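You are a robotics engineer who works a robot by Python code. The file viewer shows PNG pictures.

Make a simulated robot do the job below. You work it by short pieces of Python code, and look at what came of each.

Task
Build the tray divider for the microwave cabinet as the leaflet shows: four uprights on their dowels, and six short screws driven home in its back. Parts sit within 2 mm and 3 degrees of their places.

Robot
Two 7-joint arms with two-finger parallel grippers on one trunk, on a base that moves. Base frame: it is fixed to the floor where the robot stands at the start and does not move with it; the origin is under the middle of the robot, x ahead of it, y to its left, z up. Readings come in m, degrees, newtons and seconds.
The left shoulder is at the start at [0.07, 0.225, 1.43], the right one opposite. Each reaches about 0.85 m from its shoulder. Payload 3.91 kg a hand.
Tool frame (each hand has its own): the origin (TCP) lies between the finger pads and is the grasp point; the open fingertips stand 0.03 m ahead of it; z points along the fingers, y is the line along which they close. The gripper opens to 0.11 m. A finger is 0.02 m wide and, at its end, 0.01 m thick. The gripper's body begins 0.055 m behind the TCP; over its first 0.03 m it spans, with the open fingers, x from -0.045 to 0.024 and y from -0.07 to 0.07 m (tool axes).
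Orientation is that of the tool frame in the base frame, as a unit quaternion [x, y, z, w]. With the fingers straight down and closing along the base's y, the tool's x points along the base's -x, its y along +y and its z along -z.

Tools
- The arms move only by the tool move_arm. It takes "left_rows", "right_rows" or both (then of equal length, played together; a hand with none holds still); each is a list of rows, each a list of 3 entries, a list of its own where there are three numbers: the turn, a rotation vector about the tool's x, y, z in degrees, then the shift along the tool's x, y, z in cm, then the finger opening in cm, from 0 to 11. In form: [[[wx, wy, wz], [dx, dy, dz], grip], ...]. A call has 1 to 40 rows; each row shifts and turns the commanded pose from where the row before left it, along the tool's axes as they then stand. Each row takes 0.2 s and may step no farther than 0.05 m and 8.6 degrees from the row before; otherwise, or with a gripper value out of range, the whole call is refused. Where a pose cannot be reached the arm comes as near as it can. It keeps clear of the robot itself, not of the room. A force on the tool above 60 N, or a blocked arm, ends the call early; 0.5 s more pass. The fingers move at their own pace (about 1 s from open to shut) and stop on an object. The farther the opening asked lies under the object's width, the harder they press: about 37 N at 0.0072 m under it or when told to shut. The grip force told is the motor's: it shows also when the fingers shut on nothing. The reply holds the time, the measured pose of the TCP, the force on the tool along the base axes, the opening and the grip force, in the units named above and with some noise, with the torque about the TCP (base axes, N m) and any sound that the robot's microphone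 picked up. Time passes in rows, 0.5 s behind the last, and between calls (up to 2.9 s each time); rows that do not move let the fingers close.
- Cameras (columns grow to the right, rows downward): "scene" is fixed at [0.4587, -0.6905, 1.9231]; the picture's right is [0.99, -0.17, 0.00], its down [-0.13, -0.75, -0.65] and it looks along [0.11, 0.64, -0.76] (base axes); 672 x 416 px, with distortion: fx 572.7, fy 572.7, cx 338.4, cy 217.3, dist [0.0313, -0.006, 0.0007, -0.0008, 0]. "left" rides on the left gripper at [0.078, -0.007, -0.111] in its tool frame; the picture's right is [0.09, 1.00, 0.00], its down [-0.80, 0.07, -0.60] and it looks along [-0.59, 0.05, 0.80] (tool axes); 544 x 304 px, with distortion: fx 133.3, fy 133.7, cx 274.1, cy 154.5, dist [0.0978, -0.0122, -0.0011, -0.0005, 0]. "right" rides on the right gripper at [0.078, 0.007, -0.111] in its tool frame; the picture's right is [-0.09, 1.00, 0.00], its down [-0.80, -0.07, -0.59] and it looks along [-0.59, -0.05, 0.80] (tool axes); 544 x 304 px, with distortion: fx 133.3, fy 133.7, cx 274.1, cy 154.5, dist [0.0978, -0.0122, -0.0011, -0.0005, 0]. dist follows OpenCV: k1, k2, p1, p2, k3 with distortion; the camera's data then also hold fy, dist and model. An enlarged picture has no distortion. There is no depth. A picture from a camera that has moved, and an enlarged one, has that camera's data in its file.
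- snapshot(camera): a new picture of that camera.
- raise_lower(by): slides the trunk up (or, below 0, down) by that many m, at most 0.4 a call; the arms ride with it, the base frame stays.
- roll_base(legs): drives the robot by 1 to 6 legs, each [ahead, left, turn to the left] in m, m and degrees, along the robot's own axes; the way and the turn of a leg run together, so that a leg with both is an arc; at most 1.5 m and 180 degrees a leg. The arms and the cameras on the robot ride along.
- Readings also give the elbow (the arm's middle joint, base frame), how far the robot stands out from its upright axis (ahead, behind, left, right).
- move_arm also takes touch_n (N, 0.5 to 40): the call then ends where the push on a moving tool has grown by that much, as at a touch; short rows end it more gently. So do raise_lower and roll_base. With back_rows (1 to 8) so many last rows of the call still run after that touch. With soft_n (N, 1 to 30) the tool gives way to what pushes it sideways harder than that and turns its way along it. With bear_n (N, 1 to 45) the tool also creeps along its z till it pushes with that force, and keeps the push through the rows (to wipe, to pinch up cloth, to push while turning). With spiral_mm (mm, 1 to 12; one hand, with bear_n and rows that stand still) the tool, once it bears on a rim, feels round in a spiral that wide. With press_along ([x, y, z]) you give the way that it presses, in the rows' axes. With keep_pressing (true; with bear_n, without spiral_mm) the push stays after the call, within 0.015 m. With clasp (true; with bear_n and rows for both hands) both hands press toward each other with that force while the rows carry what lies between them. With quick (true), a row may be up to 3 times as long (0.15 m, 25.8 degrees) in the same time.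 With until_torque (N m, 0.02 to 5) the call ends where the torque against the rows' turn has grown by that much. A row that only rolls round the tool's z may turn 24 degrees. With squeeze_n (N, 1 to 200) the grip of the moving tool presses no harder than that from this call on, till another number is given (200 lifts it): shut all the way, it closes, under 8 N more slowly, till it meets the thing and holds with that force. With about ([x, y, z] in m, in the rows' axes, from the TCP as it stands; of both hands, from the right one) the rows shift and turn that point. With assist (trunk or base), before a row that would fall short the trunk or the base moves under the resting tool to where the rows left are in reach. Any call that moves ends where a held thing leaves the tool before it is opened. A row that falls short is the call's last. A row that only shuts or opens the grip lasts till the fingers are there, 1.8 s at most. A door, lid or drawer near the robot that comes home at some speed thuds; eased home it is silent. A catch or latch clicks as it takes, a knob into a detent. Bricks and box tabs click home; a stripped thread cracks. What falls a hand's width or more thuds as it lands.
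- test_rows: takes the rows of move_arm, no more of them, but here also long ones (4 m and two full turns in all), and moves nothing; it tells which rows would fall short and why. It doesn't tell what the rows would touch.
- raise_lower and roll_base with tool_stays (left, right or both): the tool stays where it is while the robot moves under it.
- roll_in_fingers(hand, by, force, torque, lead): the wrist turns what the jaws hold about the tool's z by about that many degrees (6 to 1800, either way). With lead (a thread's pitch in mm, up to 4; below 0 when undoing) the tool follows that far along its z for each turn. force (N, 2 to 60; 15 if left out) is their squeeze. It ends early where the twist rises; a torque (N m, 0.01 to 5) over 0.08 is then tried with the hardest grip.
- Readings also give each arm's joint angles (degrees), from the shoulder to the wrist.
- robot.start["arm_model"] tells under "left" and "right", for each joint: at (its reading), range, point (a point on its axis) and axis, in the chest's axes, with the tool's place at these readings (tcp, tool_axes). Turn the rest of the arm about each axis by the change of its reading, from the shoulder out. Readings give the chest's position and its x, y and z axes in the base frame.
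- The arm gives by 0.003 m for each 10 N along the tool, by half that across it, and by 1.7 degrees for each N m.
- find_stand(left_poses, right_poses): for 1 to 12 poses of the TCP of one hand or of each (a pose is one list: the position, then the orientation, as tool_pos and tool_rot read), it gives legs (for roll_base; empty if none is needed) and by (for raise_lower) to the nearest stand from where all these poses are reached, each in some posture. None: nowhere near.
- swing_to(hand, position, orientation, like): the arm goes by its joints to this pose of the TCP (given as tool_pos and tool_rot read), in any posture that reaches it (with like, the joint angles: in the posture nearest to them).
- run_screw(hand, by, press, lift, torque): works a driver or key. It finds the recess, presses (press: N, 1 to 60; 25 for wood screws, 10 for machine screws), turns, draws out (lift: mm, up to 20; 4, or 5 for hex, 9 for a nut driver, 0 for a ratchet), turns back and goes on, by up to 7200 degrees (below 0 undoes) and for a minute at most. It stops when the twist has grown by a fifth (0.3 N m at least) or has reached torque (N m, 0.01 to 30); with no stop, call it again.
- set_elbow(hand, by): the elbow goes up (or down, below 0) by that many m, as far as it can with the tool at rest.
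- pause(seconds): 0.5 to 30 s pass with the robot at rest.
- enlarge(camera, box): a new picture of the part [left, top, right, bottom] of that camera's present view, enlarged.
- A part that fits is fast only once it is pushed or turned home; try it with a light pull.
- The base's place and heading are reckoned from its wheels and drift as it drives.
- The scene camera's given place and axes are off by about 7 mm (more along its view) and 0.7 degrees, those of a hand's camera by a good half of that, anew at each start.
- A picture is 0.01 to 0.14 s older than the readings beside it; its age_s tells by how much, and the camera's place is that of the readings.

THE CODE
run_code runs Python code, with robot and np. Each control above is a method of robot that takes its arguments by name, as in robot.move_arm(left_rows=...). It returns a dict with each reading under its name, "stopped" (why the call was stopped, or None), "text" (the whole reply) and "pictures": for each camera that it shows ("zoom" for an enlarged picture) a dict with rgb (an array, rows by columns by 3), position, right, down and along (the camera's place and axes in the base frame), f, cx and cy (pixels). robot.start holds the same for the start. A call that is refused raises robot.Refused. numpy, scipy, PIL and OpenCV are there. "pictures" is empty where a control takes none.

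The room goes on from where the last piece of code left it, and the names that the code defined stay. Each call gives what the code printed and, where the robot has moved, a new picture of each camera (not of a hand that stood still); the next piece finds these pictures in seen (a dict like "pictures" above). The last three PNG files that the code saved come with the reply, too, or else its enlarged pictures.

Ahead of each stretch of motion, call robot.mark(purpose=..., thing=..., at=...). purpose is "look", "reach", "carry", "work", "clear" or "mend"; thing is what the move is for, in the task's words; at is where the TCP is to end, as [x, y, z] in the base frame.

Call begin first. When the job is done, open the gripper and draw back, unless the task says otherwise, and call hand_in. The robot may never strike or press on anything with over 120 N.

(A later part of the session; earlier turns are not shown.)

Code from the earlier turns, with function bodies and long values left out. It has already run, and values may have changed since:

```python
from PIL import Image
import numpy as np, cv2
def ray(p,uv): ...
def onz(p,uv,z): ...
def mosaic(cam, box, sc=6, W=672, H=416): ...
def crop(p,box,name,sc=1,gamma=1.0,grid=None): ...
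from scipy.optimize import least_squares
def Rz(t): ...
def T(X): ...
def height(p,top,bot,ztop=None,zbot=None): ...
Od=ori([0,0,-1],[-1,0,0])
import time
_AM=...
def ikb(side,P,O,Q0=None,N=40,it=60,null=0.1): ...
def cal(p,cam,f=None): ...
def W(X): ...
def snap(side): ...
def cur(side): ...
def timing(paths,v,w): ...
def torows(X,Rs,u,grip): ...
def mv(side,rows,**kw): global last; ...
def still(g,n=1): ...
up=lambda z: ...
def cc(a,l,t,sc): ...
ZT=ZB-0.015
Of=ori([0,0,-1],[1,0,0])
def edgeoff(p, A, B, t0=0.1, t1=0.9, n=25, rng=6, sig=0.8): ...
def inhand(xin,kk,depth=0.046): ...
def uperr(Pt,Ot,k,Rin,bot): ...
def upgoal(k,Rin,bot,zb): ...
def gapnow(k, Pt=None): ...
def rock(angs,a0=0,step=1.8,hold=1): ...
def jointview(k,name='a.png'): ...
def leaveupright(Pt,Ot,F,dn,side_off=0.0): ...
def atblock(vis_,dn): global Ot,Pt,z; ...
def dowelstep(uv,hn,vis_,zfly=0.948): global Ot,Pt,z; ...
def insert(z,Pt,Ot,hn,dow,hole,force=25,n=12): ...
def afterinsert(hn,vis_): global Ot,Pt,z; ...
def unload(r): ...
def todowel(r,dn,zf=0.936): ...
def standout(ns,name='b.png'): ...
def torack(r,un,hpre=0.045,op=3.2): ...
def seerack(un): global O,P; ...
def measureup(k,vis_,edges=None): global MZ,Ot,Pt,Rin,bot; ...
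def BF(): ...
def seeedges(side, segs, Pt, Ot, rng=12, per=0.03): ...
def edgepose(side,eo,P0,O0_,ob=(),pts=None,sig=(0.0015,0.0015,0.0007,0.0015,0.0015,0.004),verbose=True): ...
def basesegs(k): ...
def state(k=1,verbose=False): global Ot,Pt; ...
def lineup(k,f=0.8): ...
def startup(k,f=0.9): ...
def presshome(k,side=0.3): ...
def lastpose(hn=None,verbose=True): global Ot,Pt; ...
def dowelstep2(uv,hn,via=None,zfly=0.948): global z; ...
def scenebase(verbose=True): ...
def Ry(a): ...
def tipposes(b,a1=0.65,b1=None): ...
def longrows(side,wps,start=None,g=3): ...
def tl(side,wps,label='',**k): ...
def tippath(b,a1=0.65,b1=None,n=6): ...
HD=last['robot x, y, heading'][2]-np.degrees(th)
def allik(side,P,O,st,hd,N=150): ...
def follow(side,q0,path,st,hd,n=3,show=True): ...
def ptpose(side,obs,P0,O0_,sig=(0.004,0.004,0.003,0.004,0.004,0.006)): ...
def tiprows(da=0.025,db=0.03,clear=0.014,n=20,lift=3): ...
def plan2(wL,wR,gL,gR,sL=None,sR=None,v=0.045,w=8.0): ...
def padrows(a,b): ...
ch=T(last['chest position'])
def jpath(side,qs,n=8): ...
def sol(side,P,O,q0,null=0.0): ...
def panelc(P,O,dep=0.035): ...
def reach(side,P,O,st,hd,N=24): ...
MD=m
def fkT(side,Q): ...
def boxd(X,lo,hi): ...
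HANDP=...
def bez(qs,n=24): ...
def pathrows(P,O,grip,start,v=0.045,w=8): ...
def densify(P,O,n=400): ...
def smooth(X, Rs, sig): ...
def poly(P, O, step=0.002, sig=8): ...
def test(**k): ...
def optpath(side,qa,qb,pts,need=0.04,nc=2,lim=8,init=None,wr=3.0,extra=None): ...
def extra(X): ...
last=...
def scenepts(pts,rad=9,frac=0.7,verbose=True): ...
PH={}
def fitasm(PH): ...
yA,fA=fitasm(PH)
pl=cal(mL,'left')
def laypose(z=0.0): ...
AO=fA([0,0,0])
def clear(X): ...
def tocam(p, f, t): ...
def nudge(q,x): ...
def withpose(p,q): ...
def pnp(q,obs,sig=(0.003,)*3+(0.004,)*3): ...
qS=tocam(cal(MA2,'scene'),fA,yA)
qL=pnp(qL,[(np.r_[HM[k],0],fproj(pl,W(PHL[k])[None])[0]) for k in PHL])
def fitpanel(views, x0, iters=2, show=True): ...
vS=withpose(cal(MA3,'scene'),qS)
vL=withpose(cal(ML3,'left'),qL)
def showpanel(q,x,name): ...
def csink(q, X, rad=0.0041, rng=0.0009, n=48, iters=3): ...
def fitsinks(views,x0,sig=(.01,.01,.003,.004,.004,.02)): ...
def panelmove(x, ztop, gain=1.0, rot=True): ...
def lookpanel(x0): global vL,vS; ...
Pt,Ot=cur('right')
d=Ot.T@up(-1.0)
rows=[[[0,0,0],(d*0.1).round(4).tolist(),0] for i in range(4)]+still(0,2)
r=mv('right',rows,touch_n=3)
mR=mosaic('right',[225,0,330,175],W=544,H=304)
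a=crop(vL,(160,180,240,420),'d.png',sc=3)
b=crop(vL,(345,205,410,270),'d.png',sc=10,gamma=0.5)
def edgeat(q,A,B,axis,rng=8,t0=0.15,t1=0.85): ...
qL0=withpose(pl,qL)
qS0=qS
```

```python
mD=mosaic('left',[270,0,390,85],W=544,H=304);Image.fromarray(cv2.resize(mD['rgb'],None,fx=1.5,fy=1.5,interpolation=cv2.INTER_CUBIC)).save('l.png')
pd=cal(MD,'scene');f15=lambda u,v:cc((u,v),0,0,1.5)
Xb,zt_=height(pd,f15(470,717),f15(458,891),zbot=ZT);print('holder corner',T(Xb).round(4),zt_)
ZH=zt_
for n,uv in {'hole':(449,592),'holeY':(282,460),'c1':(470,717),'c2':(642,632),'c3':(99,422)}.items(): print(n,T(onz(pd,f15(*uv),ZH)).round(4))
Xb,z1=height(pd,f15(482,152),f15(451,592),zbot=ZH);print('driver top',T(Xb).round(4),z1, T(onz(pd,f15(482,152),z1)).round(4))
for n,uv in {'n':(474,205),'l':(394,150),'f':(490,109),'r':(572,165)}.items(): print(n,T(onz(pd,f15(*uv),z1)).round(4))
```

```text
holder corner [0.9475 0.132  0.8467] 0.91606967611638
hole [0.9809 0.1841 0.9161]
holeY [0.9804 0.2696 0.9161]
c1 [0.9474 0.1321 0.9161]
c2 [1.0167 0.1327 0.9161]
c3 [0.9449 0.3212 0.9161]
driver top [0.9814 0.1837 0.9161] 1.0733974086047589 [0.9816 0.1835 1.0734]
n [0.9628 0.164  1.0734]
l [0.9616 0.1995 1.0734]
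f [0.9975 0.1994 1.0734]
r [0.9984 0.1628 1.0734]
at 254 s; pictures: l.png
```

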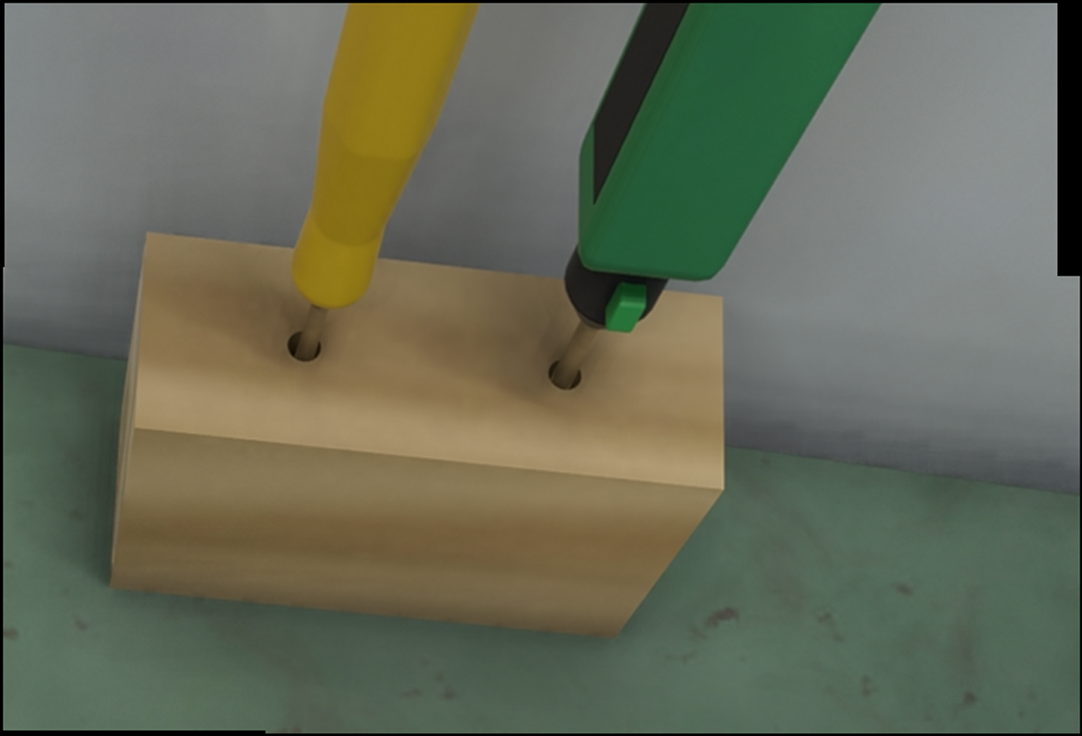

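```python
ims=[cv2.resize(robot.start['pictures'][k]['rgb'],None,fx=2,fy=2,interpolation=cv2.INTER_CUBIC) for k in('left','right')]
Image.fromarray(np.vstack(ims)).save('a.png')
for k in('left','right'): print(T(robot.start['pictures'][k]['position']),T(robot.start['pictures'][k]['along']))
p=snap('right');Image.fromarray(cv2.resize(p['rgb'],None,fx=2.2,fy=2.2,interpolation=cv2.INTER_CUBIC)).save('b.png')
Image.fromarray(cv2.resize(robot.start['pictures']['scene']['rgb'],None,fx=2,fy=2,interpolation=cv2.INTER_CUBIC)).save('c.png')
```

```text
[0.48117804 0.2913745  1.2178    ] [ 0.55774488 -0.20515518 -0.8044    ]
[ 0.26776928 -0.12686132  1.1775    ] [ 0.51146483 -0.29897909 -0.8056    ]
at 254 s; pictures: a.png, b.png, c.png
```

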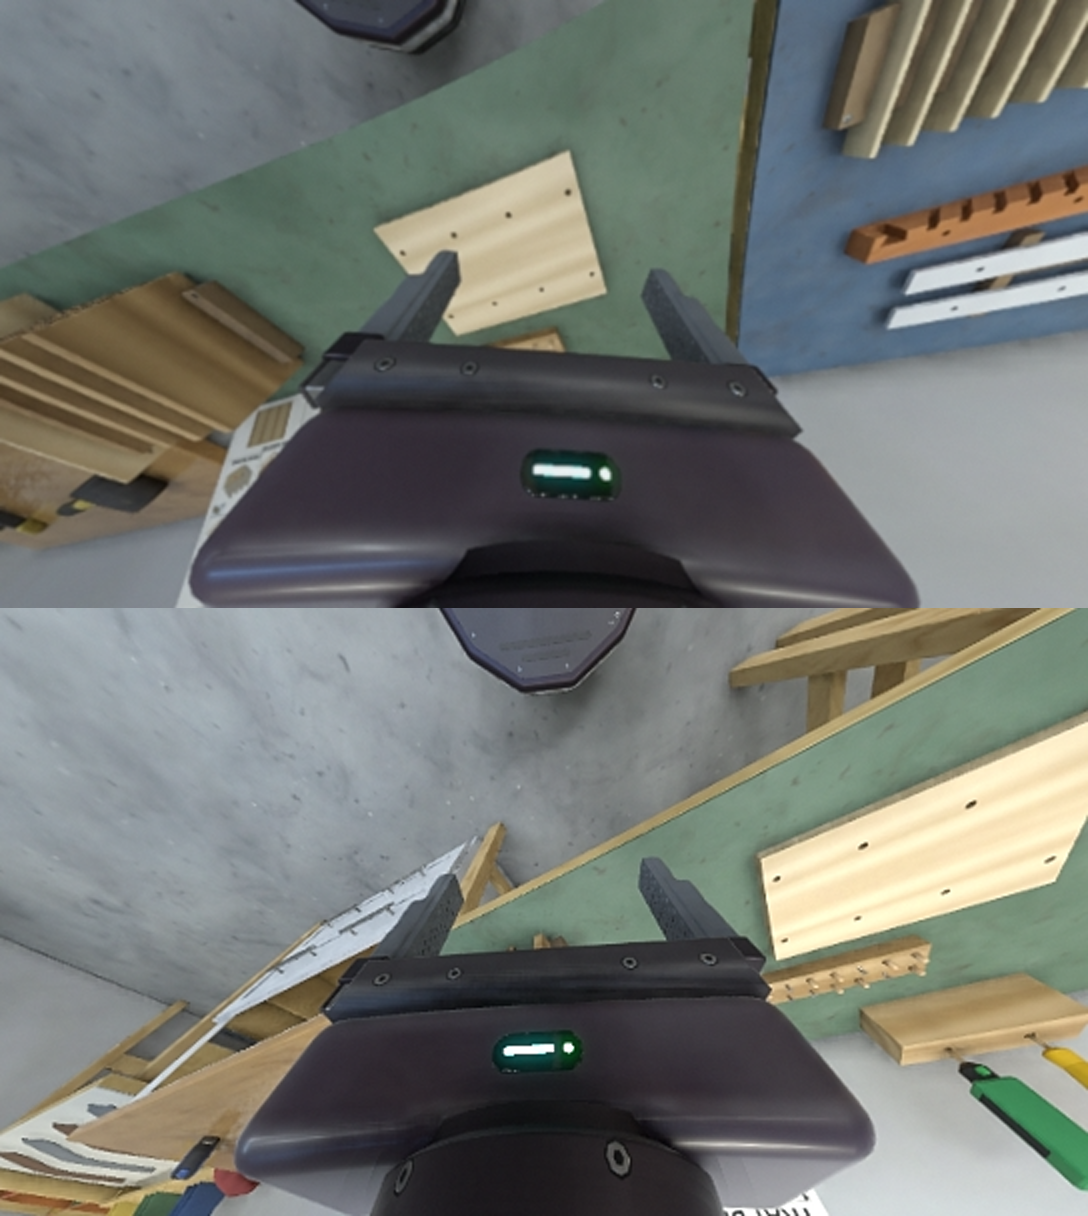

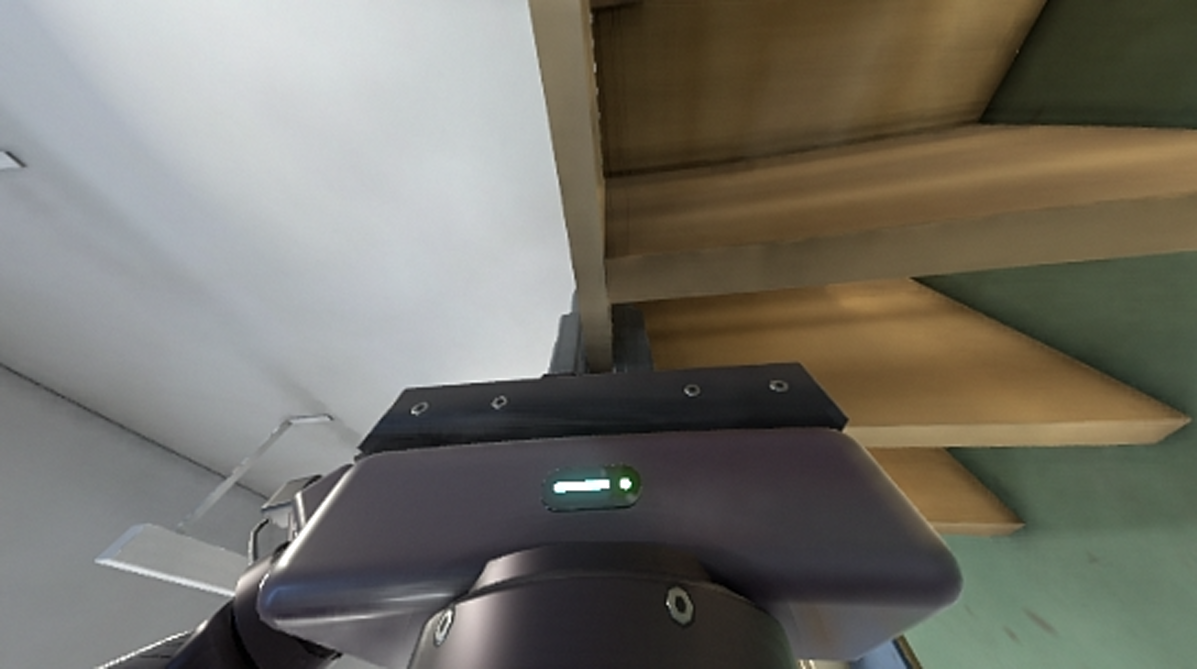

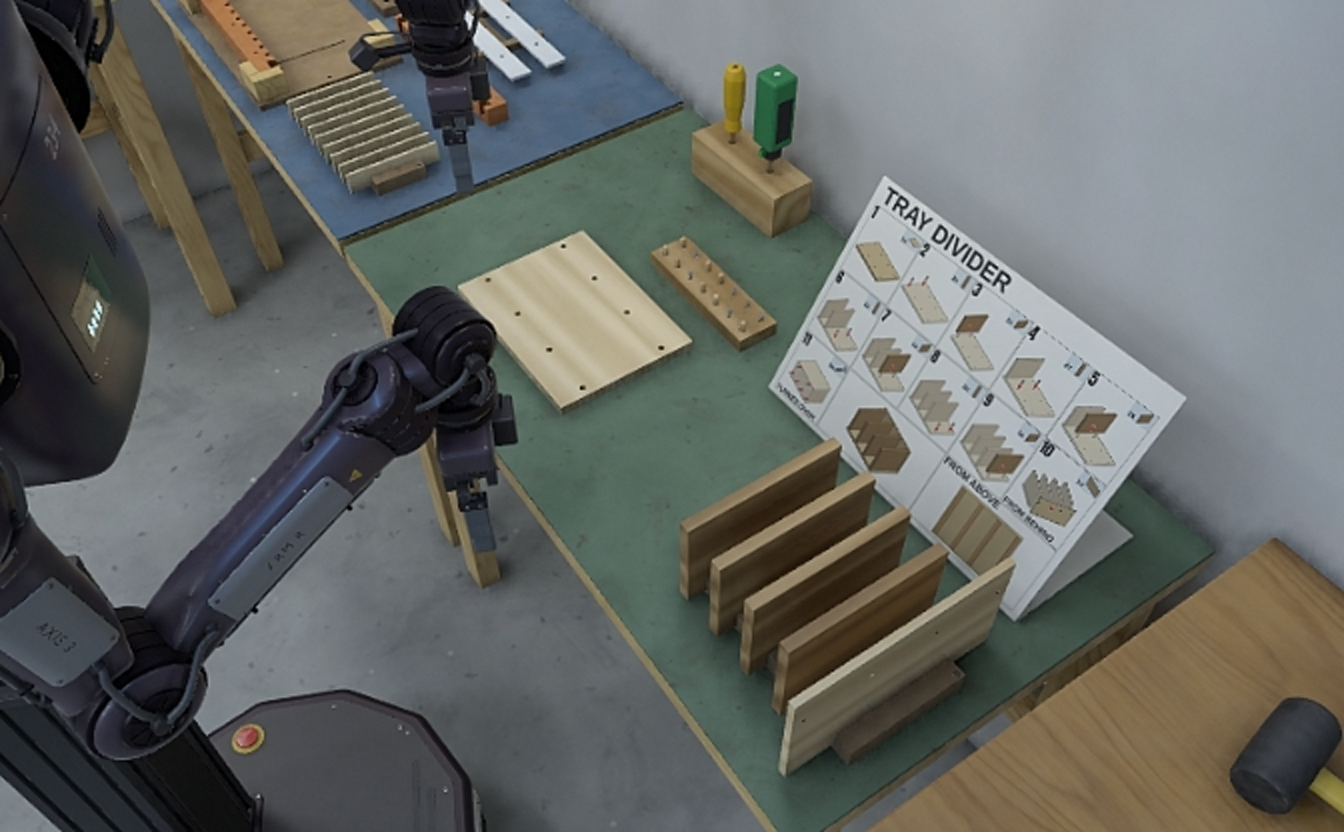

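```python
s0=cal(robot.start['pictures']['scene'],'scene');s1=cal(snap('scene'),'scene')
F=[T(onz(s0,cc(uv,0,0,2),0)) for uv in [(165,207),(225,188)]]+[T(onz(s1,cc(uv,0,0,2),0)) for uv in [(2,266),(60,247)]];print(np.round(F,3))
pr=cal(p,'right');o=T(pr['position'])
for uv in [(3,366),(130,432),(262,496)]:
    d=T(ray(pr,cc(uv,0,0,2.2)));
    for bw in (np.mean(F[:2],0)[1]-0.015,): print((o+d*(bw-o[1])/d[1]).round(3))
for uv in [(683,104),(570,2)]: print(T(onz(s1,np.array(uv)/2,ZT+0.01)).round(3))
```

```text
[[ 0.405  1.908  0.   ]
 [ 0.561  1.892  0.   ]
 [-0.     1.92   0.   ]
 [ 0.137  1.909  0.   ]]
[2.981 1.885 7.051]
[2.026 1.885 4.726]
[1.443 1.885 3.275]
[1.029 0.459 0.857]
[1.049 0.825 0.857]
at 254 s; pictures: none, as the robot has not moved
```

```python
DRV=np.array([0.9812,0.1838,1.0734]);ODr=Rz(np.radians(1))@Od
def best(P,O,s3,hd,N=16):
    Rm_=Rz(np.radians(hd));q,e,mg,el=ikb('right',Rm_.T@(np.array(P)-s3),Rm_.T@O,N=N,it=45);return (mg if e<1e-3 else -e*1000),q,el
T0=time.time()
for st,hd in [((0.2,0.08),40),((0.19,0.09),40),((0.18,0.08),43),((0.17,0.07),47),((0.2,0.11),35),((0.17,0.10),42),((0.15,0.05),55)]:
    s3=np.r_[st,1.43];Rm_=Rz(np.radians(hd));sh_=s3+Rm_@np.array([0.07,-0.225,0])
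    print(st,hd,'shoulder',sh_[:2].round(3),'to h4',np.linalg.norm((PH['h4']-sh_)[:2]).round(3),'to drv',np.linalg.norm((DRV-sh_)[:2]).round(3))
    for zz in (1.028,1.11):
        mg,q,el=best(np.r_[DRV[:2],zz],ODr,s3,hd);print('    drv',int(mg),q.round(0))
    for ps in (0,45,90,135,-45,-90):
        mg,q,el=best(PH['h4']+up(0.2),Rz(np.radians(ps))@Of,s3,hd);print('    h4',ps,int(mg),q.round(0),el.round(2))
print(time.time()-T0)
```

```text
(0.2, 0.08) 40 shoulder [ 0.398 -0.047] to h4 0.247 to drv 0.627
    drv -4 [ 68.  17.   6.   4.   0. -73.  21.]
    drv 21 [ 63.  20.   9.  25. -32. -90.  50.]
    h4 0 2 [-13. 128.  24. 142. -63.  27.  21.] [ 0.13 -0.46  0.18]
    h4 45 2 [-13. 129.  23. 142. -62.  27. -24.] [ 0.13 -0.46  0.18]
    h4 90 2 [-13. 129.  23. 142. -62.  27. -69.] [ 0.13 -0.46  0.18]
    h4 135 2 [ -13.  129.   23.  142.  -61.   27. -114.] [ 0.13 -0.46  0.19]
    h4 -45 2 [-13. 128.  23. 142. -62.  27.  66.] [ 0.13 -0.46  0.18]
    h4 -90 2 [-13. 128.  24. 142. -63.  27. 111.] [ 0.13 -0.46  0.18]
(0.19, 0.09) 40 shoulder [ 0.388 -0.037] to h4 0.25 to drv 0.633
    drv -10 [ 69.  18.   7.   3.  -0. -73.  20.]
    drv 20 [ 65.  20.   9.  22. -26. -89.  43.]
    h4 0 3 [-10. 127.  19. 141. -63.  27.  17.] [ 0.12 -0.46  0.18]
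    h4 45 2 [-10. 128.  19. 141. -62.  27. -28.] [ 0.12 -0.46  0.18]
    h4 90 2 [-10. 128.  19. 141. -62.  27. -73.] [ 0.12 -0.46  0.18]
    h4 135 2 [ -10.  129.   18.  141.  -62.   27. -117.] [ 0.12 -0.46  0.19]
    h4 -45 2 [-10. 128.  19. 141. -63.  27.  62.] [ 0.12 -0.46  0.18]
    h4 -90 2 [-10. 128.  19. 141. -63.  27. 107.] [ 0.12 -0.46  0.18]
(0.18, 0.08) 43 shoulder [ 0.385 -0.037] to h4 0.253 to drv 0.636
    drv -15 [ 69.  21.   8.   2.  -0. -73.  20.]
    drv 21 [ 62.  19.  10.  26.   6. -90.  14.]
    h4 0 3 [ -7. 126.  14. 140. -64.  26.  16.] [ 0.11 -0.47  0.18]
    h4 45 3 [ -6. 127.  14. 140. -63.  27. -28.] [ 0.11 -0.46  0.18]
    h4 90 3 [ -6. 128.  13. 140. -62.  27. -73.] [ 0.1  -0.46  0.18]
    h4 135 3 [  -6.  128.   13.  140.  -62.   27. -118.] [ 0.1  -0.46  0.19]
    h4 -45 3 [ -6. 127.  14. 140. -63.  27.  62.] [ 0.11 -0.46  0.18]
    h4 -90 3 [ -6. 127.  14. 140. -63.  26. 107.] [ 0.11 -0.47  0.18]
(0.17, 0.07) 47 shoulder [ 0.382 -0.032] to h4 0.253 to drv 0.637
    drv -21 [ 56.  23.  15.  22.  -1. -81.  20.]
    drv 23 [ 62.  23.  12.  26.   8. -90.  12.]
    h4 0 3 [ -1. 121.   9. 140. -69.  25.  15.] [ 0.09 -0.48  0.16]
    h4 45 3 [  0. 126.   6. 140. -64.  26. -30.] [ 0.08 -0.47  0.18]
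    h4 90 3 [  0. 126.   6. 140. -63.  26. -75.] [ 0.08 -0.47  0.18]
    h4 135 3 [   1.  128.    5.  141.  -62.   27. -119.] [ 0.08 -0.46  0.18]
    h4 -45 3 [  0. 126.   5. 141. -63.  26.  60.] [ 0.08 -0.47  0.18]
    h4 -90 3 [  0. 126.   6. 141. -63.  26. 105.] [ 0.08 -0.47  0.18]
(0.2, 0.11) 35 shoulder [ 0.386 -0.034] to h4 0.251 to drv 0.633
    drv -16 [ 59.  13.   7.  21.  -0. -80.  20.]
    drv 18 [ 66.  16.   6.  20. -27. -88.  44.]
    h4 0 3 [-15. 129.  25. 141. -62.  27.  17.] [ 0.13 -0.46  0.18]
    h4 45 3 [-15. 129.  25. 141. -62.  27. -28.] [ 0.13 -0.46  0.18]
    h4 90 3 [-15. 129.  25. 141. -62.  27. -73.] [ 0.13 -0.46  0.19]
    h4 135 2 [ -14.  130.   24.  141.  -61.   27. -118.] [ 0.13 -0.45  0.19]
    h4 -45 3 [-15. 129.  25. 141. -62.  27.  62.] [ 0.13 -0.46  0.18]
    h4 -90 3 [-15. 129.  25. 141. -62.  27. 106.] [ 0.13 -0.46  0.18]
(0.17, 0.1) 42 shoulder [ 0.373 -0.02 ] to h4 0.257 to drv 0.642
    drv -22 [ 69.  22.   8.   2.  -0. -73.  18.]
    drv 17 [ 66.  21.   9.  19.   1. -87.  17.]
    h4 0 4 [ -3. 125.  10. 140. -65.  26.  11.] [ 0.09 -0.47  0.17]
    h4 45 4 [ -3. 127.   9. 140. -63.  26. -33.] [ 0.09 -0.47  0.18]
    h4 90 4 [ -2. 127.   8. 140. -62.  27. -78.] [ 0.09 -0.47  0.18]
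    h4 135 4 [  -2.  128.    8.  140.  -62.   27. -123.] [ 0.09 -0.46  0.18]
    h4 -45 4 [ -2. 127.   8. 140. -63.  26.  57.] [ 0.09 -0.47  0.18]
    h4 -90 4 [ -2. 127.   8. 140. -63.  26. 102.] [ 0.09 -0.47  0.18]
(0.15, 0.05) 55 shoulder [ 0.374 -0.022] to h4 0.256 to drv 0.641
    drv -28 [ 53.  31.  21.  22.  -1. -81.  19.]
    drv 20 [ 62.  32.  16.  22.   6. -89.  13.]
    h4 0 3 [ 14. 128. -12. 140. -63.  26.  12.] [ 0.04 -0.47  0.18]
    h4 45 4 [ 18. 116. -10. 139. -77.  23. -35.] [ 0.04 -0.5   0.13]
    h4 90 3 [ 15. 126. -12. 140. -66.  26. -78.] [ 0.04 -0.48  0.17]
    h4 135 3 [  14.  129.  -12.  140.  -63.   27. -122.] [ 0.04 -0.47  0.18]
    h4 -45 3 [ 14. 128. -12. 140. -63.  26.  57.] [ 0.04 -0.47  0.18]
    h4 -90 3 [ 14. 128. -12. 140. -64.  26. 102.] [ 0.04 -0.47  0.18]
4.993942737579346
at 254 s; pictures: none, as the robot has not moved
```

```python
def fam(P,O,st,hd,k=8):
    Q,el=allik('right',P,O,np.array(st),hd,N=250);print(np.round(P,3),len(Q))
    if not len(Q): return
    keep=[]
    for q,e in zip(Q,el):
        if all(np.abs(q-x[0]).max()>22 for x in keep): keep.append((q,e))
    rg=_AM['right']['rg']
    for q,e in keep: print('    ',q.round(0),'elbow',e.round(2),'m',np.minimum(q-rg[:,0],rg[:,1]-q).min().round(0))
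for zz in (1.028,1.12): fam(np.r_[DRV[:2],zz],ODr,ch,HD)
OS=Rz(np.pi/2)@Od
S3=np.array([0.16,0.13,1.431])
for P in (np.array([0.82,0.144,1.04]),np.array([0.82,-0.006,1.04]),PH['h4']+up(0.2),PH['h1']+up(0.2),PH['h5']+up(0.2)): fam(P,OS,S3,HD)
```

```text
[0.981 0.184 1.028] 104
     [ 46.   3.   3.  44.  -1. -90.  20.] elbow [ 0.29 -0.25 -0.19] m 5.0
     [ 47.   1.   1.  42.  22. -89.  -1.] elbow [ 0.3  -0.23 -0.19] m 3.0
     [ 47.   6.   4.  41. -24. -89.  40.] elbow [ 0.3  -0.26 -0.19] m 8.0
     [ 54.   9.  -0.  30. -47. -82.  62.] elbow [ 0.32 -0.28 -0.16] m 11.0
     [ 68.  11. -23.   8. -61. -61.  78.] elbow [ 0.35 -0.28 -0.09] m 6.0
     [  79.    4. -141.   13.  -60.   45.  140.] elbow [ 0.36 -0.23 -0.07] m 6.0
     [  79.    4.  142.   14.   59.   44. -103.] elbow [ 0.36 -0.26 -0.07] m 5.0
[0.981 0.184 1.12 ] 107
     [  47.    3.    3.   56.    1. -104.   18.] elbow [ 0.3  -0.25 -0.19] m 5.0
     [  48.    3.    9.   55.  -21. -104.   36.] elbow [ 0.3  -0.24 -0.18] m 5.0
     [  49.    4.   -4.   54.   23. -104.    0.] elbow [ 0.3  -0.25 -0.18] m 6.0
     [  52.    3.   15.   48.  -45. -104.   55.] elbow [ 0.31 -0.25 -0.17] m 5.0
     [  52.    4.  -10.   48.   45. -104.  -19.] elbow [ 0.32 -0.24 -0.17] m 6.0
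     [  59.    6.   15.   35.  -67. -100.   77.] elbow [ 0.33 -0.27 -0.13] m 8.0
     [ 62.  -0.  -9.  31.  71. -98. -44.] elbow [ 0.34 -0.22 -0.12] m 2.0
     [ 75.  13. -19.  13. -81. -68.  96.] elbow [ 0.35 -0.29 -0.06] m 3.0
     [ 82.  10. -42.   3. -81. -47.  98.] elbow [ 0.36 -0.27 -0.03] m 1.0
     [  87.    7. -115.   13.  -81.   24.  121.] elbow [ 0.37 -0.25 -0.02] m 3.0
     [ 87.   1. 114.  13.  82.  23. -83.] elbow [ 0.36 -0.25 -0.02] m 2.0
     [  97.   13. -138.   38.  -63.   40.  145.] elbow [ 0.36 -0.28  0.02] m 9.0
[0.82  0.144 1.04 ] 60
     [ 34.   2.   0.  65.   8. -99. -76.] elbow [ 0.25 -0.24 -0.24] m 4.0
     [ 35.   1.   7.  63. -21. -99. -52.] elbow [ 0.25 -0.24 -0.23] m 3.0
     [  38.    2.   -7.   59.   42.  -99. -103.] elbow [ 0.27 -0.23 -0.23] m 4.0
     [ 38.   2.  12.  59. -43. -99. -34.] elbow [ 0.27 -0.24 -0.22] m 4.0
     [ 47.   7.  10.  43. -76. -93.  -1.] elbow [ 0.3  -0.27 -0.19] m 8.0
     [ 69.  22. -65.  37. -84. -25.  33.] elbow [ 0.33 -0.33 -0.1 ] m 0.0
     [ 77.  24. -91.  43. -77.  -3.  42.] elbow [ 0.34 -0.33 -0.06] m 7.0
     [  87.   23. -117.   49.  -66.   16.   55.] elbow [ 0.35 -0.33 -0.02] m 18.0
     [  96.   19. -140.   57.  -50.   29.   70.] elbow [ 0.35 -0.31  0.01] m 7.0
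[ 0.82  -0.006  1.04 ] 83
     [  26.    8.   18.   75.   -4. -102.  -82.] elbow [ 0.21 -0.28 -0.26] m 10.0
     [  26.   11.   10.   74.   24. -103. -102.] elbow [ 0.21 -0.29 -0.26] m 12.0
     [  28.    6.   27.   73.  -34. -103.  -59.] elbow [ 0.22 -0.27 -0.25] m 8.0
     [  30.   14.   -0.   68.   54. -105. -126.] elbow [ 0.23 -0.3  -0.24] m 10.0
     [  33.    6.   33.   66.  -59. -105.  -39.] elbow [ 0.24 -0.27 -0.24] m 8.0
     [  36.   16.   -8.   59.   79. -108. -147.] elbow [ 0.25 -0.31 -0.22] m 5.0
     [  39.    7.   39.   57.  -82. -109.  -20.] elbow [ 0.26 -0.28 -0.22] m 2.0
     [ 63.  46. -65.  56. -84. -18.  29.] elbow [ 0.27 -0.43 -0.09] m 0.0
     [ 74.  48. -87.  60. -77.  -5.  35.] elbow [ 0.27 -0.44 -0.06] m 7.0
     [  92.   45. -122.   65.  -62.   13.   47.] elbow [ 0.29 -0.43 -0.  ] m 22.0
     [ 103.   39. -146.   70.  -47.   24.   60.] elbow [ 0.3  -0.41  0.04] m 1.0
     [100.  -2. 139.  70.  45.  25. 129.] elbow [ 0.36 -0.23  0.04] m 0.0
[0.606 0.086 1.247] 96
     [ 124.   54. -113.  124.  -84.   19.   91.] elbow [ 0.23 -0.46  0.1 ] m 0.0
     [-56. 126.  67. 124. -84.  19.  91.] elbow [ 0.23 -0.46  0.1 ] m 0.0
     [-38. 134.  44. 125. -68.  25.  94.] elbow [ 0.21 -0.44  0.16] m 13.0
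     [ 144.   45. -138.  126.  -65.   26.   95.] elbow [ 0.21 -0.43  0.17] m 9.0
[0.597 0.329 1.247] 45
     [ 110.    8. -102.   83.  -84.   21.   98.] elbow [ 0.35 -0.25  0.1 ] m 0.0
     [ 134.   -2. -134.   92.  -44.   43.  118.] elbow [ 0.29 -0.21  0.2 ] m 0.0
[0.696 0.292 1.247] 51
     [ 110.   12. -109.   70.  -84.   23.   80.] elbow [ 0.35 -0.27  0.1 ] m 0.0
     [ 132.   -0. -146.   82.  -38.   49.  107.] elbow [ 0.3  -0.22  0.19] m 0.0
at 254 s; pictures: none, as the robot has not moved
```

```python
Pt,Ot=cur('right');qn=last['right_joint angles'];xa=Rz(yA)[:,0];ya=Rz(yA)[:,1]
tip=Pt+Ot[:,2]*0.03
def ret(d,yaw,dy=0,dz=0):
    O=Rz(np.radians(yaw))@Ot;return tip-xa*d+ya*dy+up(dz)-O[:,2]*0.03,O
RW=[ret(0.02,0),ret(0.045,8),ret(0.065,18),ret(0.085,28),ret(0.10,34,-0.025,0.03),ret(0.10,36,-0.06,0.08)]
q=qn
for P,O in RW:
    q,e,mg,el=sol('right',P,O,q,0.03);print(P.round(3),q.round(0),round(e,4),round(mg))
    # finger corners in the assembly frame
    X=(P+np.array([[s*0.01,0,zz] for s in(-1,1) for zz in (0.03,-0.02)])@O.T-AO)@Rz(yA);print('      ',X[:,:2].round(3).tolist())
tl('right',RW,'retreat',start=(Pt,Ot))
qr=q
qD,e,mg,_=sol('right',np.r_[DRV[:2],1.115],ODr,[97,13,-138,38,-63,40,145],0.05);print(qD.round(0),e,mg)
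Q,p,o,J=jpath('right',[qr,qD],12)
for i in range(len(Q)): print(Q[i].round(0),p[i].round(3),o[i][:,2].round(2),o[i][:,0].round(2),J[i,3].round(2),clear(p[i]+HANDP@o[i].T).min().round(3))
```

```text
[0.579 0.208 1.054] [-35.   0. -52.  97.  73.  30. -84.] 0.0 2
       [[0.047, 0.011], [-0.003, 0.011], [0.047, -0.009], [-0.003, -0.009]]
[0.555 0.203 1.054] [-38.   7. -54. 102.  69.  31. -84.] 0.0 9
       [[0.021, 0.011], [-0.029, 0.004], [0.024, -0.009], [-0.026, -0.016]]
[0.536 0.197 1.054] [-40.  17. -57. 106.  65.  31. -83.] 0.0 19
       [[-0.001, 0.011], [-0.048, -0.005], [0.005, -0.008], [-0.042, -0.024]]
[0.518 0.192 1.054] [-39.  27. -61. 109.  63.  30. -82.] 0.0 21
       [[-0.022, 0.01], [-0.066, -0.013], [-0.013, -0.008], [-0.057, -0.031]]
[0.506 0.163 1.084] [-40.  39. -66. 118.  64.  30. -81.] 0.0 20
       [[-0.038, -0.015], [-0.08, -0.043], [-0.027, -0.032], [-0.068, -0.06]]
[0.508 0.128 1.134] [-41.  52. -71. 129.  70.  31. -82.] 0.0 14
       [[-0.039, -0.051], [-0.079, -0.08], [-0.027, -0.067], [-0.067, -0.096]]
retreat :: every row is in reach
[  90.   11. -122.   25.  -76.   29.  130.] 7.605528719489528e-12 8.333416316306199
[-41.  52. -71. 129.  70.  31. -82.] [0.508 0.128 1.134] [0.79 0.62 0.  ] [ 0.62 -0.79 -0.  ] [ 0.4  -0.27  1.28] 0.066
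[-30.  49. -75. 121.  58.  31. -64.] [0.481 0.187 1.099] [0.61 0.79 0.05] [ 0.76 -0.57 -0.31] [ 0.42 -0.25  1.24] 0.073
[-19.  45. -79. 112.  46.  31. -46.] [0.455 0.238 1.061] [0.4  0.91 0.07] [ 0.77 -0.29 -0.56] [ 0.44 -0.23  1.22] 0.077
[ -8.  42. -84. 103.  33.  30. -29.] [0.434 0.276 1.018] [0.17 0.98 0.06] [ 0.65 -0.07 -0.75] [ 0.47 -0.2   1.2 ] 0.058
[  3.  39. -88.  94.  21.  30. -11.] [0.425 0.302 0.97 ] [-0.07  1.   -0.01] [ 0.45  0.02 -0.89] [ 0.51 -0.17  1.18] 0.004
[ 14.  35. -92.  86.   9.  30.   7.] [0.435 0.313 0.92 ] [-0.27  0.95 -0.13] [ 0.23 -0.06 -0.97] [ 0.54 -0.13  1.18] -0.041
[ 24.  32. -97.  77.  -3.  30.  24.] [0.47  0.313 0.874] [-0.42  0.86 -0.29] [ 0.06 -0.29 -0.96] [ 0.58 -0.1   1.19] -0.068
[  35.   28. -101.   68.  -15.   30.   42.] [0.532 0.303 0.841] [-0.5   0.73 -0.47] [-0.07 -0.57 -0.82] [ 0.62 -0.06  1.21] -0.067
[  46.   25. -105.   60.  -27.   30.   60.] [0.617 0.285 0.829] [-0.49  0.58 -0.65] [-0.19 -0.8  -0.56] [ 0.65 -0.03  1.23] -0.083
[  57.   21. -110.   51.  -39.   30.   77.] [0.718 0.263 0.849] [-0.41  0.41 -0.81] [-0.38 -0.89 -0.26] [ 0.68 -0.    1.27] -0.069
[  68.   18. -114.   42.  -51.   29.   95.] [0.822 0.239 0.904] [-0.29  0.26 -0.92] [-0.63 -0.77 -0.02] [0.7  0.03 1.32] -0.013
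[  79.   14. -118.   33.  -64.   29.  112.] [0.915 0.212 0.995] [-0.14  0.12 -0.98] [-0.88 -0.46  0.07] [0.71 0.05 1.37] 0.083
[  90.   11. -122.   25.  -76.   29.  130.] [0.981 0.184 1.115] [ 0.  0. -1.] [-1.   -0.02 -0.  ] [0.72 0.07 1.42] 0.207
at 254 s; pictures: scene
```

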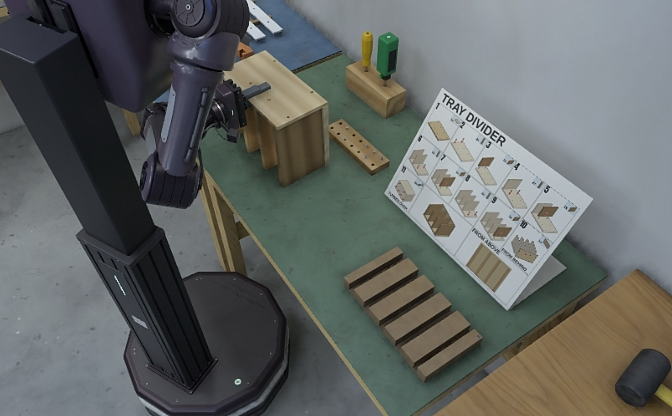

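```python
def clear(X):
    d1=boxd(X,(0.44,-0.62,0.7),(1.04,0.47,0.878));d2=boxd((X-AO)@Rz(yA),(0,-0.135,0.8),(0.145,0.135,1.057))
    nl=np.array([-0.871,0,0.491]);Xl=np.stack([(X-np.array([0.761,0,0.847]))@nl,X[...,1],X[...,2]],-1);d3=boxd(Xl,(-0.3,-0.52,0.8),(0,-0.096,1.113))
    d4=boxd(X,(0.96,0.16,0.8),(1.0,0.29,1.075));d5=1.06-X[...,0]
    return np.min([d1,d2,d3,d4,d5],0)
q4=sol('right',*RW[3],[-39,27,-61,109,63,30,-82],0.03)[0]
res_=[]
for init in ([[-30,70,-70,140,60,30,-60],[60,80,-100,140,0,30,20],[130,40,-130,90,-60,30,100]],
             [[0,60,-70,140,50,0,-60],[70,60,-90,130,0,-10,20],[110,30,-120,80,-70,10,100]]):
    Q,p,o,J,c=optpath('right',q4,qD,HANDP,need=0.05,nc=3,lim=8,init=init,extra=extra,wr=3);res_.append((Q,p,o))
    for i in list(range(0,24,2))+[23]: print(Q[i].round(0),p[i].round(3),o[i][:,2].round(2),o[i][:,0].round(2),J[i,3].round(2),round(c[i],3))
    print()
```

```text
[-38.  27. -61. 109.  63.  30. -82.] [0.518 0.192 1.054] [0.86 0.5  0.  ] [ 0.5  -0.86 -0.  ] [ 0.33 -0.19  1.21] 0.018
[-30.  38. -73. 124.  67.  18. -73.] [0.53  0.199 1.11 ] [ 0.82  0.56 -0.05] [ 0.53 -0.8  -0.26] [ 0.38 -0.22  1.21] 0.026
[-19.  50. -78. 133.  65.   5. -56.] [0.563 0.201 1.133] [ 0.74  0.66 -0.12] [ 0.53 -0.68 -0.5 ] [ 0.46 -0.24  1.23] 0.047
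[ -5.  61. -80. 138.  57.  -7. -34.] [0.605 0.209 1.147] [ 0.64  0.74 -0.18] [ 0.47 -0.57 -0.67] [ 0.52 -0.25  1.27] 0.041
[ 11.  70. -80. 138.  45. -17.  -7.] [0.657 0.218 1.152] [ 0.58  0.78 -0.25] [ 0.36 -0.52 -0.77] [ 0.56 -0.25  1.31] 0.042
[ 28.  73. -80. 133.  28. -24.  20.] [0.725 0.221 1.151] [ 0.57  0.75 -0.33] [ 0.21 -0.52 -0.83] [ 0.59 -0.25  1.34] 0.048
[ 45.  72. -82. 123.   9. -27.  47.] [0.808 0.219 1.149] [ 0.59  0.69 -0.41] [ 0.02 -0.53 -0.85] [ 0.61 -0.24  1.35] 0.063
[ 61.  66. -85. 110. -11. -25.  72.] [0.889 0.22  1.145] [ 0.59  0.61 -0.53] [-0.22 -0.52 -0.83] [ 0.65 -0.21  1.37] 0.066
[ 75.  56. -91.  93. -31. -19.  93.] [0.949 0.222 1.134] [ 0.52  0.49 -0.7 ] [-0.48 -0.51 -0.71] [ 0.69 -0.16  1.38] 0.038
[ 86.  43. -99.  75. -49.  -8. 110.] [0.981 0.218 1.122] [ 0.38  0.31 -0.87] [-0.72 -0.48 -0.49] [ 0.72 -0.09  1.41] 0.021
[  92.   28. -109.   55.  -64.    5.  122.] [0.989 0.202 1.122] [ 0.22  0.11 -0.97] [-0.9  -0.35 -0.24] [ 0.73 -0.02  1.44] 0.016
[  93.   16. -118.   34.  -74.   21.  129.] [0.985 0.189 1.124] [ 0.06 -0.   -1.  ] [-0.99 -0.13 -0.06] [0.72 0.05 1.44] 0.019
[  90.   11. -122.   25.  -76.   29.  130.] [0.981 0.184 1.115] [ 0.  0. -1.] [-1.   -0.02 -0.  ] [0.72 0.07 1.42] 0.01

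[-38.  27. -61. 109.  63.  30. -82.] [0.518 0.192 1.054] [0.86 0.5  0.  ] [ 0.5  -0.86 -0.  ] [ 0.33 -0.19  1.21] 0.018
[-24.  40. -72. 128.  70.  13. -73.] [0.584 0.194 1.137] [ 0.86  0.51 -0.01] [ 0.49 -0.83 -0.26] [ 0.41 -0.21  1.21] 0.025
[-12.  51. -75. 136.  68.  -3. -56.] [0.627 0.196 1.162] [ 0.81  0.58 -0.09] [ 0.48 -0.74 -0.47] [ 0.48 -0.23  1.23] 0.037
[  0.  60. -75. 137.  60. -16. -34.] [0.668 0.205 1.161] [ 0.75  0.64 -0.17] [ 0.43 -0.66 -0.62] [ 0.53 -0.24  1.26] 0.043
[ 13.  65. -74. 132.  47. -26.  -9.] [0.722 0.212 1.148] [ 0.71  0.66 -0.25] [ 0.32 -0.62 -0.71] [ 0.57 -0.24  1.29] 0.042
[ 26.  67. -73. 124.  29. -32.  18.] [0.795 0.212 1.135] [ 0.71  0.62 -0.34] [ 0.16 -0.61 -0.77] [ 0.59 -0.23  1.31] 0.041
[ 41.  65. -75. 113.   9. -33.  45.] [0.874 0.209 1.13 ] [ 0.72  0.55 -0.43] [-0.03 -0.58 -0.81] [ 0.62 -0.22  1.33] 0.07
[ 56.  61. -79. 101. -12. -31.  69.] [0.938 0.211 1.129] [ 0.68  0.49 -0.54] [-0.26 -0.53 -0.81] [ 0.66 -0.19  1.34] 0.038
[ 71.  53. -86.  88. -32. -24.  91.] [0.976 0.217 1.125] [ 0.59  0.41 -0.7 ] [-0.5  -0.49 -0.71] [ 0.69 -0.15  1.37] 0.027
[ 83.  42. -95.  74. -50. -13. 109.] [0.99  0.213 1.121] [ 0.43  0.28 -0.86] [-0.72 -0.46 -0.51] [ 0.72 -0.09  1.4 ] 0.02
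[  92.   30. -106.   57.  -65.    2.  122.] [0.991 0.194 1.123] [ 0.25  0.09 -0.96] [-0.9  -0.35 -0.27] [ 0.73 -0.03  1.43] 0.017
[  93.   17. -118.   37.  -74.   19.  129.] [0.986 0.18  1.124] [ 0.07 -0.02 -1.  ] [-0.99 -0.13 -0.07] [0.72 0.04 1.44] 0.018
[  90.   11. -122.   25.  -76.   29.  130.] [0.981 0.184 1.115] [ 0.  0. -1.] [-1.   -0.02 -0.  ] [0.72 0.07 1.42] 0.01
at 254 s; pictures: none, as the robot has not moved
```

```python
PD=np.r_[DRV[0]-0.012,DRV[1],1.13]
qD,e,mg,_=sol('right',PD,ODr,[97,13,-138,38,-63,40,145],0.05);print(qD.round(0),e,mg)
q5=sol('right',*ret(0.10,32,-0.008,0.03),[-39,27,-61,109,63,30,-82],0.03)[0]
def optpath2(side,qa,qb,pts,need,init,lim=8,wr=3.0,extra=None,slope=0.3):
    rg=_AM[side]['rg'];qa=np.array(qa,float);qb=np.array(qb,float);nc=len(init)
    def info(x):
        Q=bez([qa]+list(x.reshape(nc,7))+[qb],30);p,o,J=fkT(side,Q);X=p[:,None]+np.einsum('nij,kj->nki',o,pts);c=clear(X)
        if extra is not None: c=np.minimum(c,extra(X))
        return Q,p,o,J,c
    def res(x):
        Q,p,o,J,c=info(x);t=np.linspace(0,1,len(Q))[:,None];nd=np.minimum(need,np.minimum(c[0].min()+t*slope,c[-1].min()+(1-t)*slope))
        mar=np.minimum(Q-rg[:,0],rg[:,1]-Q)
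        return np.r_[np.diff(Q,axis=0).ravel()/30,np.diff(p,axis=0).ravel()*12,np.diff(o,axis=0).ravel()*wr,np.maximum(nd-c,0).ravel()*60,np.maximum(lim-mar,0).ravel()*0.1,np.maximum(0.12-clear(J[:,4]),0)*50]
    so=least_squares(res,np.array(init,float).ravel());Q,p,o,J,c=info(so.x);return Q,p,o,J,c.min(1)
def virt(P,O,st,hd):
    # the pose that, from the present stand, equals P,O seen from stand st, hd
    Rv=Rz(np.radians(HD-hd));return ch+Rv@(np.array(P)-np.array(st)),Rv@O
S3=np.array([0.16,0.25,1.4311])
for wr in (3,8):
    Q,p,o,J,c=optpath2('right',q5,qD,HANDP,0.07,[[-30,70,-70,140,60,30,-60],[20,90,-90,140,30,30,0],[100,70,-110,120,-40,30,60],[130,40,-130,80,-60,30,110]],extra=extra,wr=wr)
    for i in list(range(0,30,3))+[29]: print(Q[i].round(0),p[i].round(3),o[i][:,2].round(2),o[i][:,0].round(2),J[i,3].round(2),round(c[i],3))
    pa=poly([Pt]+[w[0] for w in RW[:4]]+list(p),[Ot]+[w[1] for w in RW[:4]]+list(o),sig=4)
    rows=torows(*pa,timing([pa],0.045,8.4),3)
    print(len(rows))
    if len(rows)<=37: test(right_rows=rows+longrows('right',[virt(np.array([0.8,0.1,1.25]),OS,S3,HD),virt(PH['h4']+up(0.2),OS,S3,HD)],start=(PD,ODr)))
    res_.append((Q,p,o))
```

```text
[  92.   17. -111.   34.  -80.   18.  131.] 3.073675863453131e-16 4.292389640153374
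[-39.  34. -66. 116.  64.  30. -84.] [0.505 0.181 1.084] [0.83 0.56 0.  ] [ 0.56 -0.83 -0.  ] [ 0.35 -0.22  1.23] 0.033
[-32.  60. -75. 137.  71.  20. -59.] [0.551 0.13  1.153] [ 0.78  0.62 -0.05] [ 0.56 -0.74 -0.38] [ 0.45 -0.28  1.29] 0.056
[-25.  83. -83. 139.  78.  19. -28.] [0.585 0.061 1.154] [ 0.72  0.68 -0.13] [ 0.52 -0.65 -0.55] [ 0.53 -0.29  1.38] 0.066
[-11.  99. -87. 135.  72.  15.   2.] [0.641 0.019 1.151] [ 0.65  0.73 -0.21] [ 0.43 -0.58 -0.69] [ 0.55 -0.29  1.46] 0.07
[  9. 108. -87. 132.  50.   8.  29.] [0.712 0.009 1.144] [ 0.61  0.71 -0.34] [ 0.2  -0.56 -0.8 ] [ 0.54 -0.29  1.5 ] 0.07
[ 33. 107. -85. 129.  19.  -2.  54.] [0.779 0.026 1.14 ] [ 0.58  0.64 -0.5 ] [-0.11 -0.55 -0.83] [ 0.51 -0.3   1.49] 0.087
[ 58.  97. -85. 124. -16. -10.  77.] [0.834 0.06  1.151] [ 0.53  0.54 -0.65] [-0.38 -0.54 -0.75] [ 0.54 -0.29  1.44] 0.112
[ 79.  79. -88. 113. -45. -12. 100.] [0.884 0.101 1.17 ] [ 0.44  0.43 -0.79] [-0.6  -0.52 -0.61] [ 0.61 -0.25  1.42] 0.106
[ 93.  56. -96.  91. -65.  -5. 119.] [0.926 0.144 1.173] [ 0.28  0.26 -0.92] [-0.83 -0.43 -0.37] [ 0.69 -0.16  1.44] 0.075
[  96.   32. -106.   59.  -74.    9.  132.] [0.96  0.174 1.15 ] [ 0.1   0.07 -0.99] [-0.98 -0.18 -0.11] [ 0.73 -0.04  1.45] 0.046
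[  92.   17. -111.   34.  -80.   18.  131.] [0.969 0.184 1.13 ] [-0.  0. -1.] [-1.   -0.02  0.  ] [0.72 0.04 1.43] 0.025
27
right hand would fall short: row 25, 26, 27, 28 (row 25: joint 1, 2 at its end (1 is at the shoulder); short by 0.02 m and 9.0 degrees; another posture of the arm reaches the last pose; with assist the robot looks for a place from which the rows are in reach)
[-39.  34. -66. 116.  64.  30. -84.] [0.505 0.181 1.084] [0.83 0.56 0.  ] [ 0.56 -0.83 -0.  ] [ 0.35 -0.22  1.23] 0.033
[-20.  43. -65. 138.  70.  -1. -83.] [0.646 0.183 1.191] [ 0.9   0.44 -0.04] [ 0.43 -0.89 -0.17] [ 0.44 -0.22  1.21] 0.062
[-11.  50. -52. 137.  66. -25. -63.] [0.745 0.152 1.194] [ 0.93  0.34 -0.15] [ 0.29 -0.91 -0.31] [ 0.49 -0.23  1.23] 0.072
[ -3.  57. -41. 126.  49. -42. -31.] [0.842 0.118 1.17 ] [ 0.93  0.24 -0.26] [ 0.1  -0.89 -0.44] [ 0.53 -0.24  1.26] 0.081
[  9.  64. -41. 115.  23. -51.   7.] [0.916 0.085 1.14 ] [ 0.9   0.13 -0.41] [-0.12 -0.84 -0.53] [ 0.57 -0.24  1.29] 0.07
[ 27.  68. -51. 107.  -8. -53.  45.] [0.95  0.057 1.115] [ 0.83  0.04 -0.55] [-0.34 -0.76 -0.56] [ 0.6  -0.24  1.33] 0.072
[ 50.  70. -68. 102. -38. -48.  80.] [0.95  0.035 1.101] [ 0.71 -0.02 -0.7 ] [-0.55 -0.65 -0.53] [ 0.63 -0.23  1.36] 0.075
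[ 72.  66. -85.  97. -60. -37. 107.] [0.94  0.032 1.108] [ 0.55 -0.06 -0.84] [-0.74 -0.5  -0.45] [ 0.66 -0.2   1.39] 0.081
[ 90.  55. -98.  86. -73. -19. 125.] [0.946 0.061 1.136] [ 0.36 -0.07 -0.93] [-0.89 -0.32 -0.32] [ 0.69 -0.15  1.43] 0.074
[  96.   36. -106.   62.  -77.    2.  133.] [0.968 0.129 1.154] [ 0.15 -0.03 -0.99] [-0.98 -0.14 -0.14] [ 0.72 -0.06  1.45] 0.047
[  92.   17. -111.   34.  -80.   18.  131.] [0.969 0.184 1.13 ] [-0.  0. -1.] [-1.   -0.02  0.  ] [0.72 0.04 1.43] 0.025
27
right hand would fall short: row 9, 29 (row 9: the arm would meet the robot's body; short by 0.021 m and 2.0 degrees; another posture of the arm reaches the last pose; with assist the robot looks for a place from which the rows are in reach)
at 254 s; pictures: scene
```

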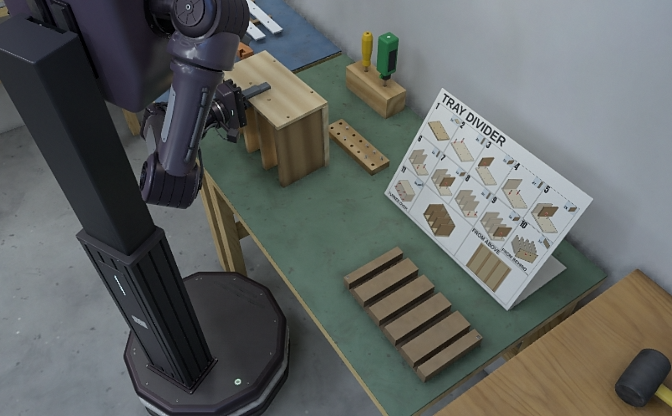

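```python
def linclear(qa,qb,pts=HANDP,show=False):
    Q,p,o,J=jpath('right',[np.array(qa,float),np.array(qb,float)],16);X=p[:,None]+np.einsum('nij,kj->nki',o,pts);c=np.minimum(clear(X),extra(X)).min(1)
    if show:
        for i in range(0,len(Q),2): print(Q[i].round(0),p[i].round(3),o[i][:,2].round(2),o[i][:,0].round(2),J[i,3].round(2),round(c[i],3))
    return c[:-2].min().round(3),p[:,2].min().round(3),np.linalg.norm(np.diff(p,axis=0),axis=1).sum().round(2)
Q,p,o=res_[2]
for i in range(2,20,2): print(Q[i].round(0),p[i].round(3),linclear(Q[i],qD))
print('elbow-down route')
qE,e,mg,_=sol('right',PD,ODr,[52,4,-10,48,45,-104,-19],0.05);print(qE.round(0),e,mg)
Q,p,o,J,c=optpath2('right',q5,qE,HANDP,0.07,[[-20,40,-60,138,70,0,-80],[0,30,-40,130,60,-50,-70],[30,15,-20,90,50,-100,-50]],extra=extra,wr=5,lim=6)
for i in list(range(0,30,3))+[29]: print(Q[i].round(0),p[i].round(3),o[i][:,2].round(2),o[i][:,0].round(2),J[i,3].round(2),round(c[i],3))
pa=poly([Pt]+[w[0] for w in RW[:4]]+list(p),[Ot]+[w[1] for w in RW[:4]]+list(o),sig=4)
rows=torows(*pa,timing([pa],0.045,8.4),3);print(len(rows))
test(right_rows=rows+longrows('right',[(DRV-up(0.05),ODr),(DRV+up(0.03),ODr)],start=(PD,ODr)))
ED=(Q,p,o)
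```

```text
[-34.  52. -72. 133.  68.  22. -69.] [0.542 0.153 1.144] (np.float64(-0.064), np.float64(0.874), np.float64(0.93))
[-30.  68. -78. 139.  74.  19. -49.] [0.56  0.106 1.155] (np.float64(-0.071), np.float64(0.867), np.float64(0.89))
[-25.  83. -83. 139.  78.  19. -28.] [0.585 0.061 1.154] (np.float64(-0.07), np.float64(0.863), np.float64(0.83))
[-16.  95. -86. 137.  75.  17.  -8.] [0.62  0.029 1.152] (np.float64(-0.072), np.float64(0.866), np.float64(0.76))
[ -5. 103. -87. 134.  66.  13.  11.] [0.664 0.013 1.149] (np.float64(-0.037), np.float64(0.88), np.float64(0.69))
[  9. 108. -87. 132.  50.   8.  29.] [0.712 0.009 1.144] (np.float64(-0.007), np.float64(0.906), np.float64(0.6))
[ 25. 108. -86. 130.  30.   1.  46.] [0.758 0.018 1.14 ] (np.float64(0.003), np.float64(0.942), np.float64(0.5))
[ 42. 104. -85. 128.   7.  -5.  62.] [0.799 0.036 1.142] (np.float64(0.001), np.float64(0.984), np.float64(0.4))
[ 58.  97. -85. 124. -16. -10.  77.] [0.834 0.06  1.151] (np.float64(-0.002), np.float64(1.028), np.float64(0.31))
elbow-down route
[  48.    5.  -10.   57.   36. -108.  -10.] 4.426602843791637e-16 7.073023879641086
[-39.  34. -66. 116.  64.  30. -84.] [0.505 0.181 1.084] [0.83 0.56 0.  ] [ 0.56 -0.83 -0.  ] [ 0.35 -0.22  1.23] 0.033
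[-36.  36. -69. 135.  71.  21. -88.] [0.567 0.167 1.177] [0.92 0.38 0.  ] [ 0.38 -0.91 -0.16] [ 0.36 -0.22  1.22] 0.064
[-28.  35. -64. 141.  76.   5. -85.] [0.634 0.152 1.197] [ 0.96  0.26 -0.08] [ 0.23 -0.93 -0.29] [ 0.39 -0.2   1.2 ] 0.068
[-17.  32. -56. 138.  78. -16. -77.] [0.703 0.148 1.189] [ 0.97  0.17 -0.18] [ 0.08 -0.91 -0.41] [ 0.42 -0.18  1.18] 0.07
[ -6.  30. -47. 131.  77. -38. -67.] [0.776 0.149 1.177] [ 0.94  0.1  -0.32] [-0.09 -0.84 -0.53] [ 0.47 -0.14  1.16] 0.07
[  6.  27. -39. 121.  73. -60. -57.] [0.842 0.15  1.17 ] [ 0.87  0.04 -0.5 ] [-0.31 -0.73 -0.6 ] [ 0.52 -0.11  1.16] 0.097
[ 17.  24. -32. 111.  67. -79. -46.] [0.891 0.151 1.169] [ 0.74  0.01 -0.68] [-0.54 -0.59 -0.59] [ 0.56 -0.08  1.17] 0.085
[ 27.  21. -28. 100.  59. -95. -37.] [0.923 0.154 1.173] [ 0.56 -0.01 -0.83] [-0.74 -0.46 -0.5 ] [ 0.6  -0.05  1.19] 0.073
[  35.   17.  -23.   87.   50. -105.  -27.] [0.946 0.157 1.175] [ 0.37 -0.04 -0.93] [-0.89 -0.31 -0.34] [ 0.63 -0.01  1.21] 0.069
[  43.   11.  -17.   71.   41. -109.  -17.] [0.965 0.165 1.161] [ 0.16 -0.04 -0.99] [-0.98 -0.14 -0.16] [0.65 0.03 1.23] 0.05
[  48.    5.  -10.   57.   36. -108.  -10.] [0.969 0.184 1.13 ] [ 0.  0. -1.] [-1.   -0.02 -0.  ] [0.65 0.06 1.25] 0.025
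25
right hand would fall short: row 8, 9, 10, 11, 12, 13, 14, 15, 16, 17, 18, 19, 20, 21, 22, 23, 24, 25, 26, 27 (row 8: the arm would meet the robot's body; short by 0.032 m and 5.0 degrees; another posture of the arm reaches the last pose; with assist the robot looks for a place from which the rows are in reach)
at 254 s; pictures: scene
```

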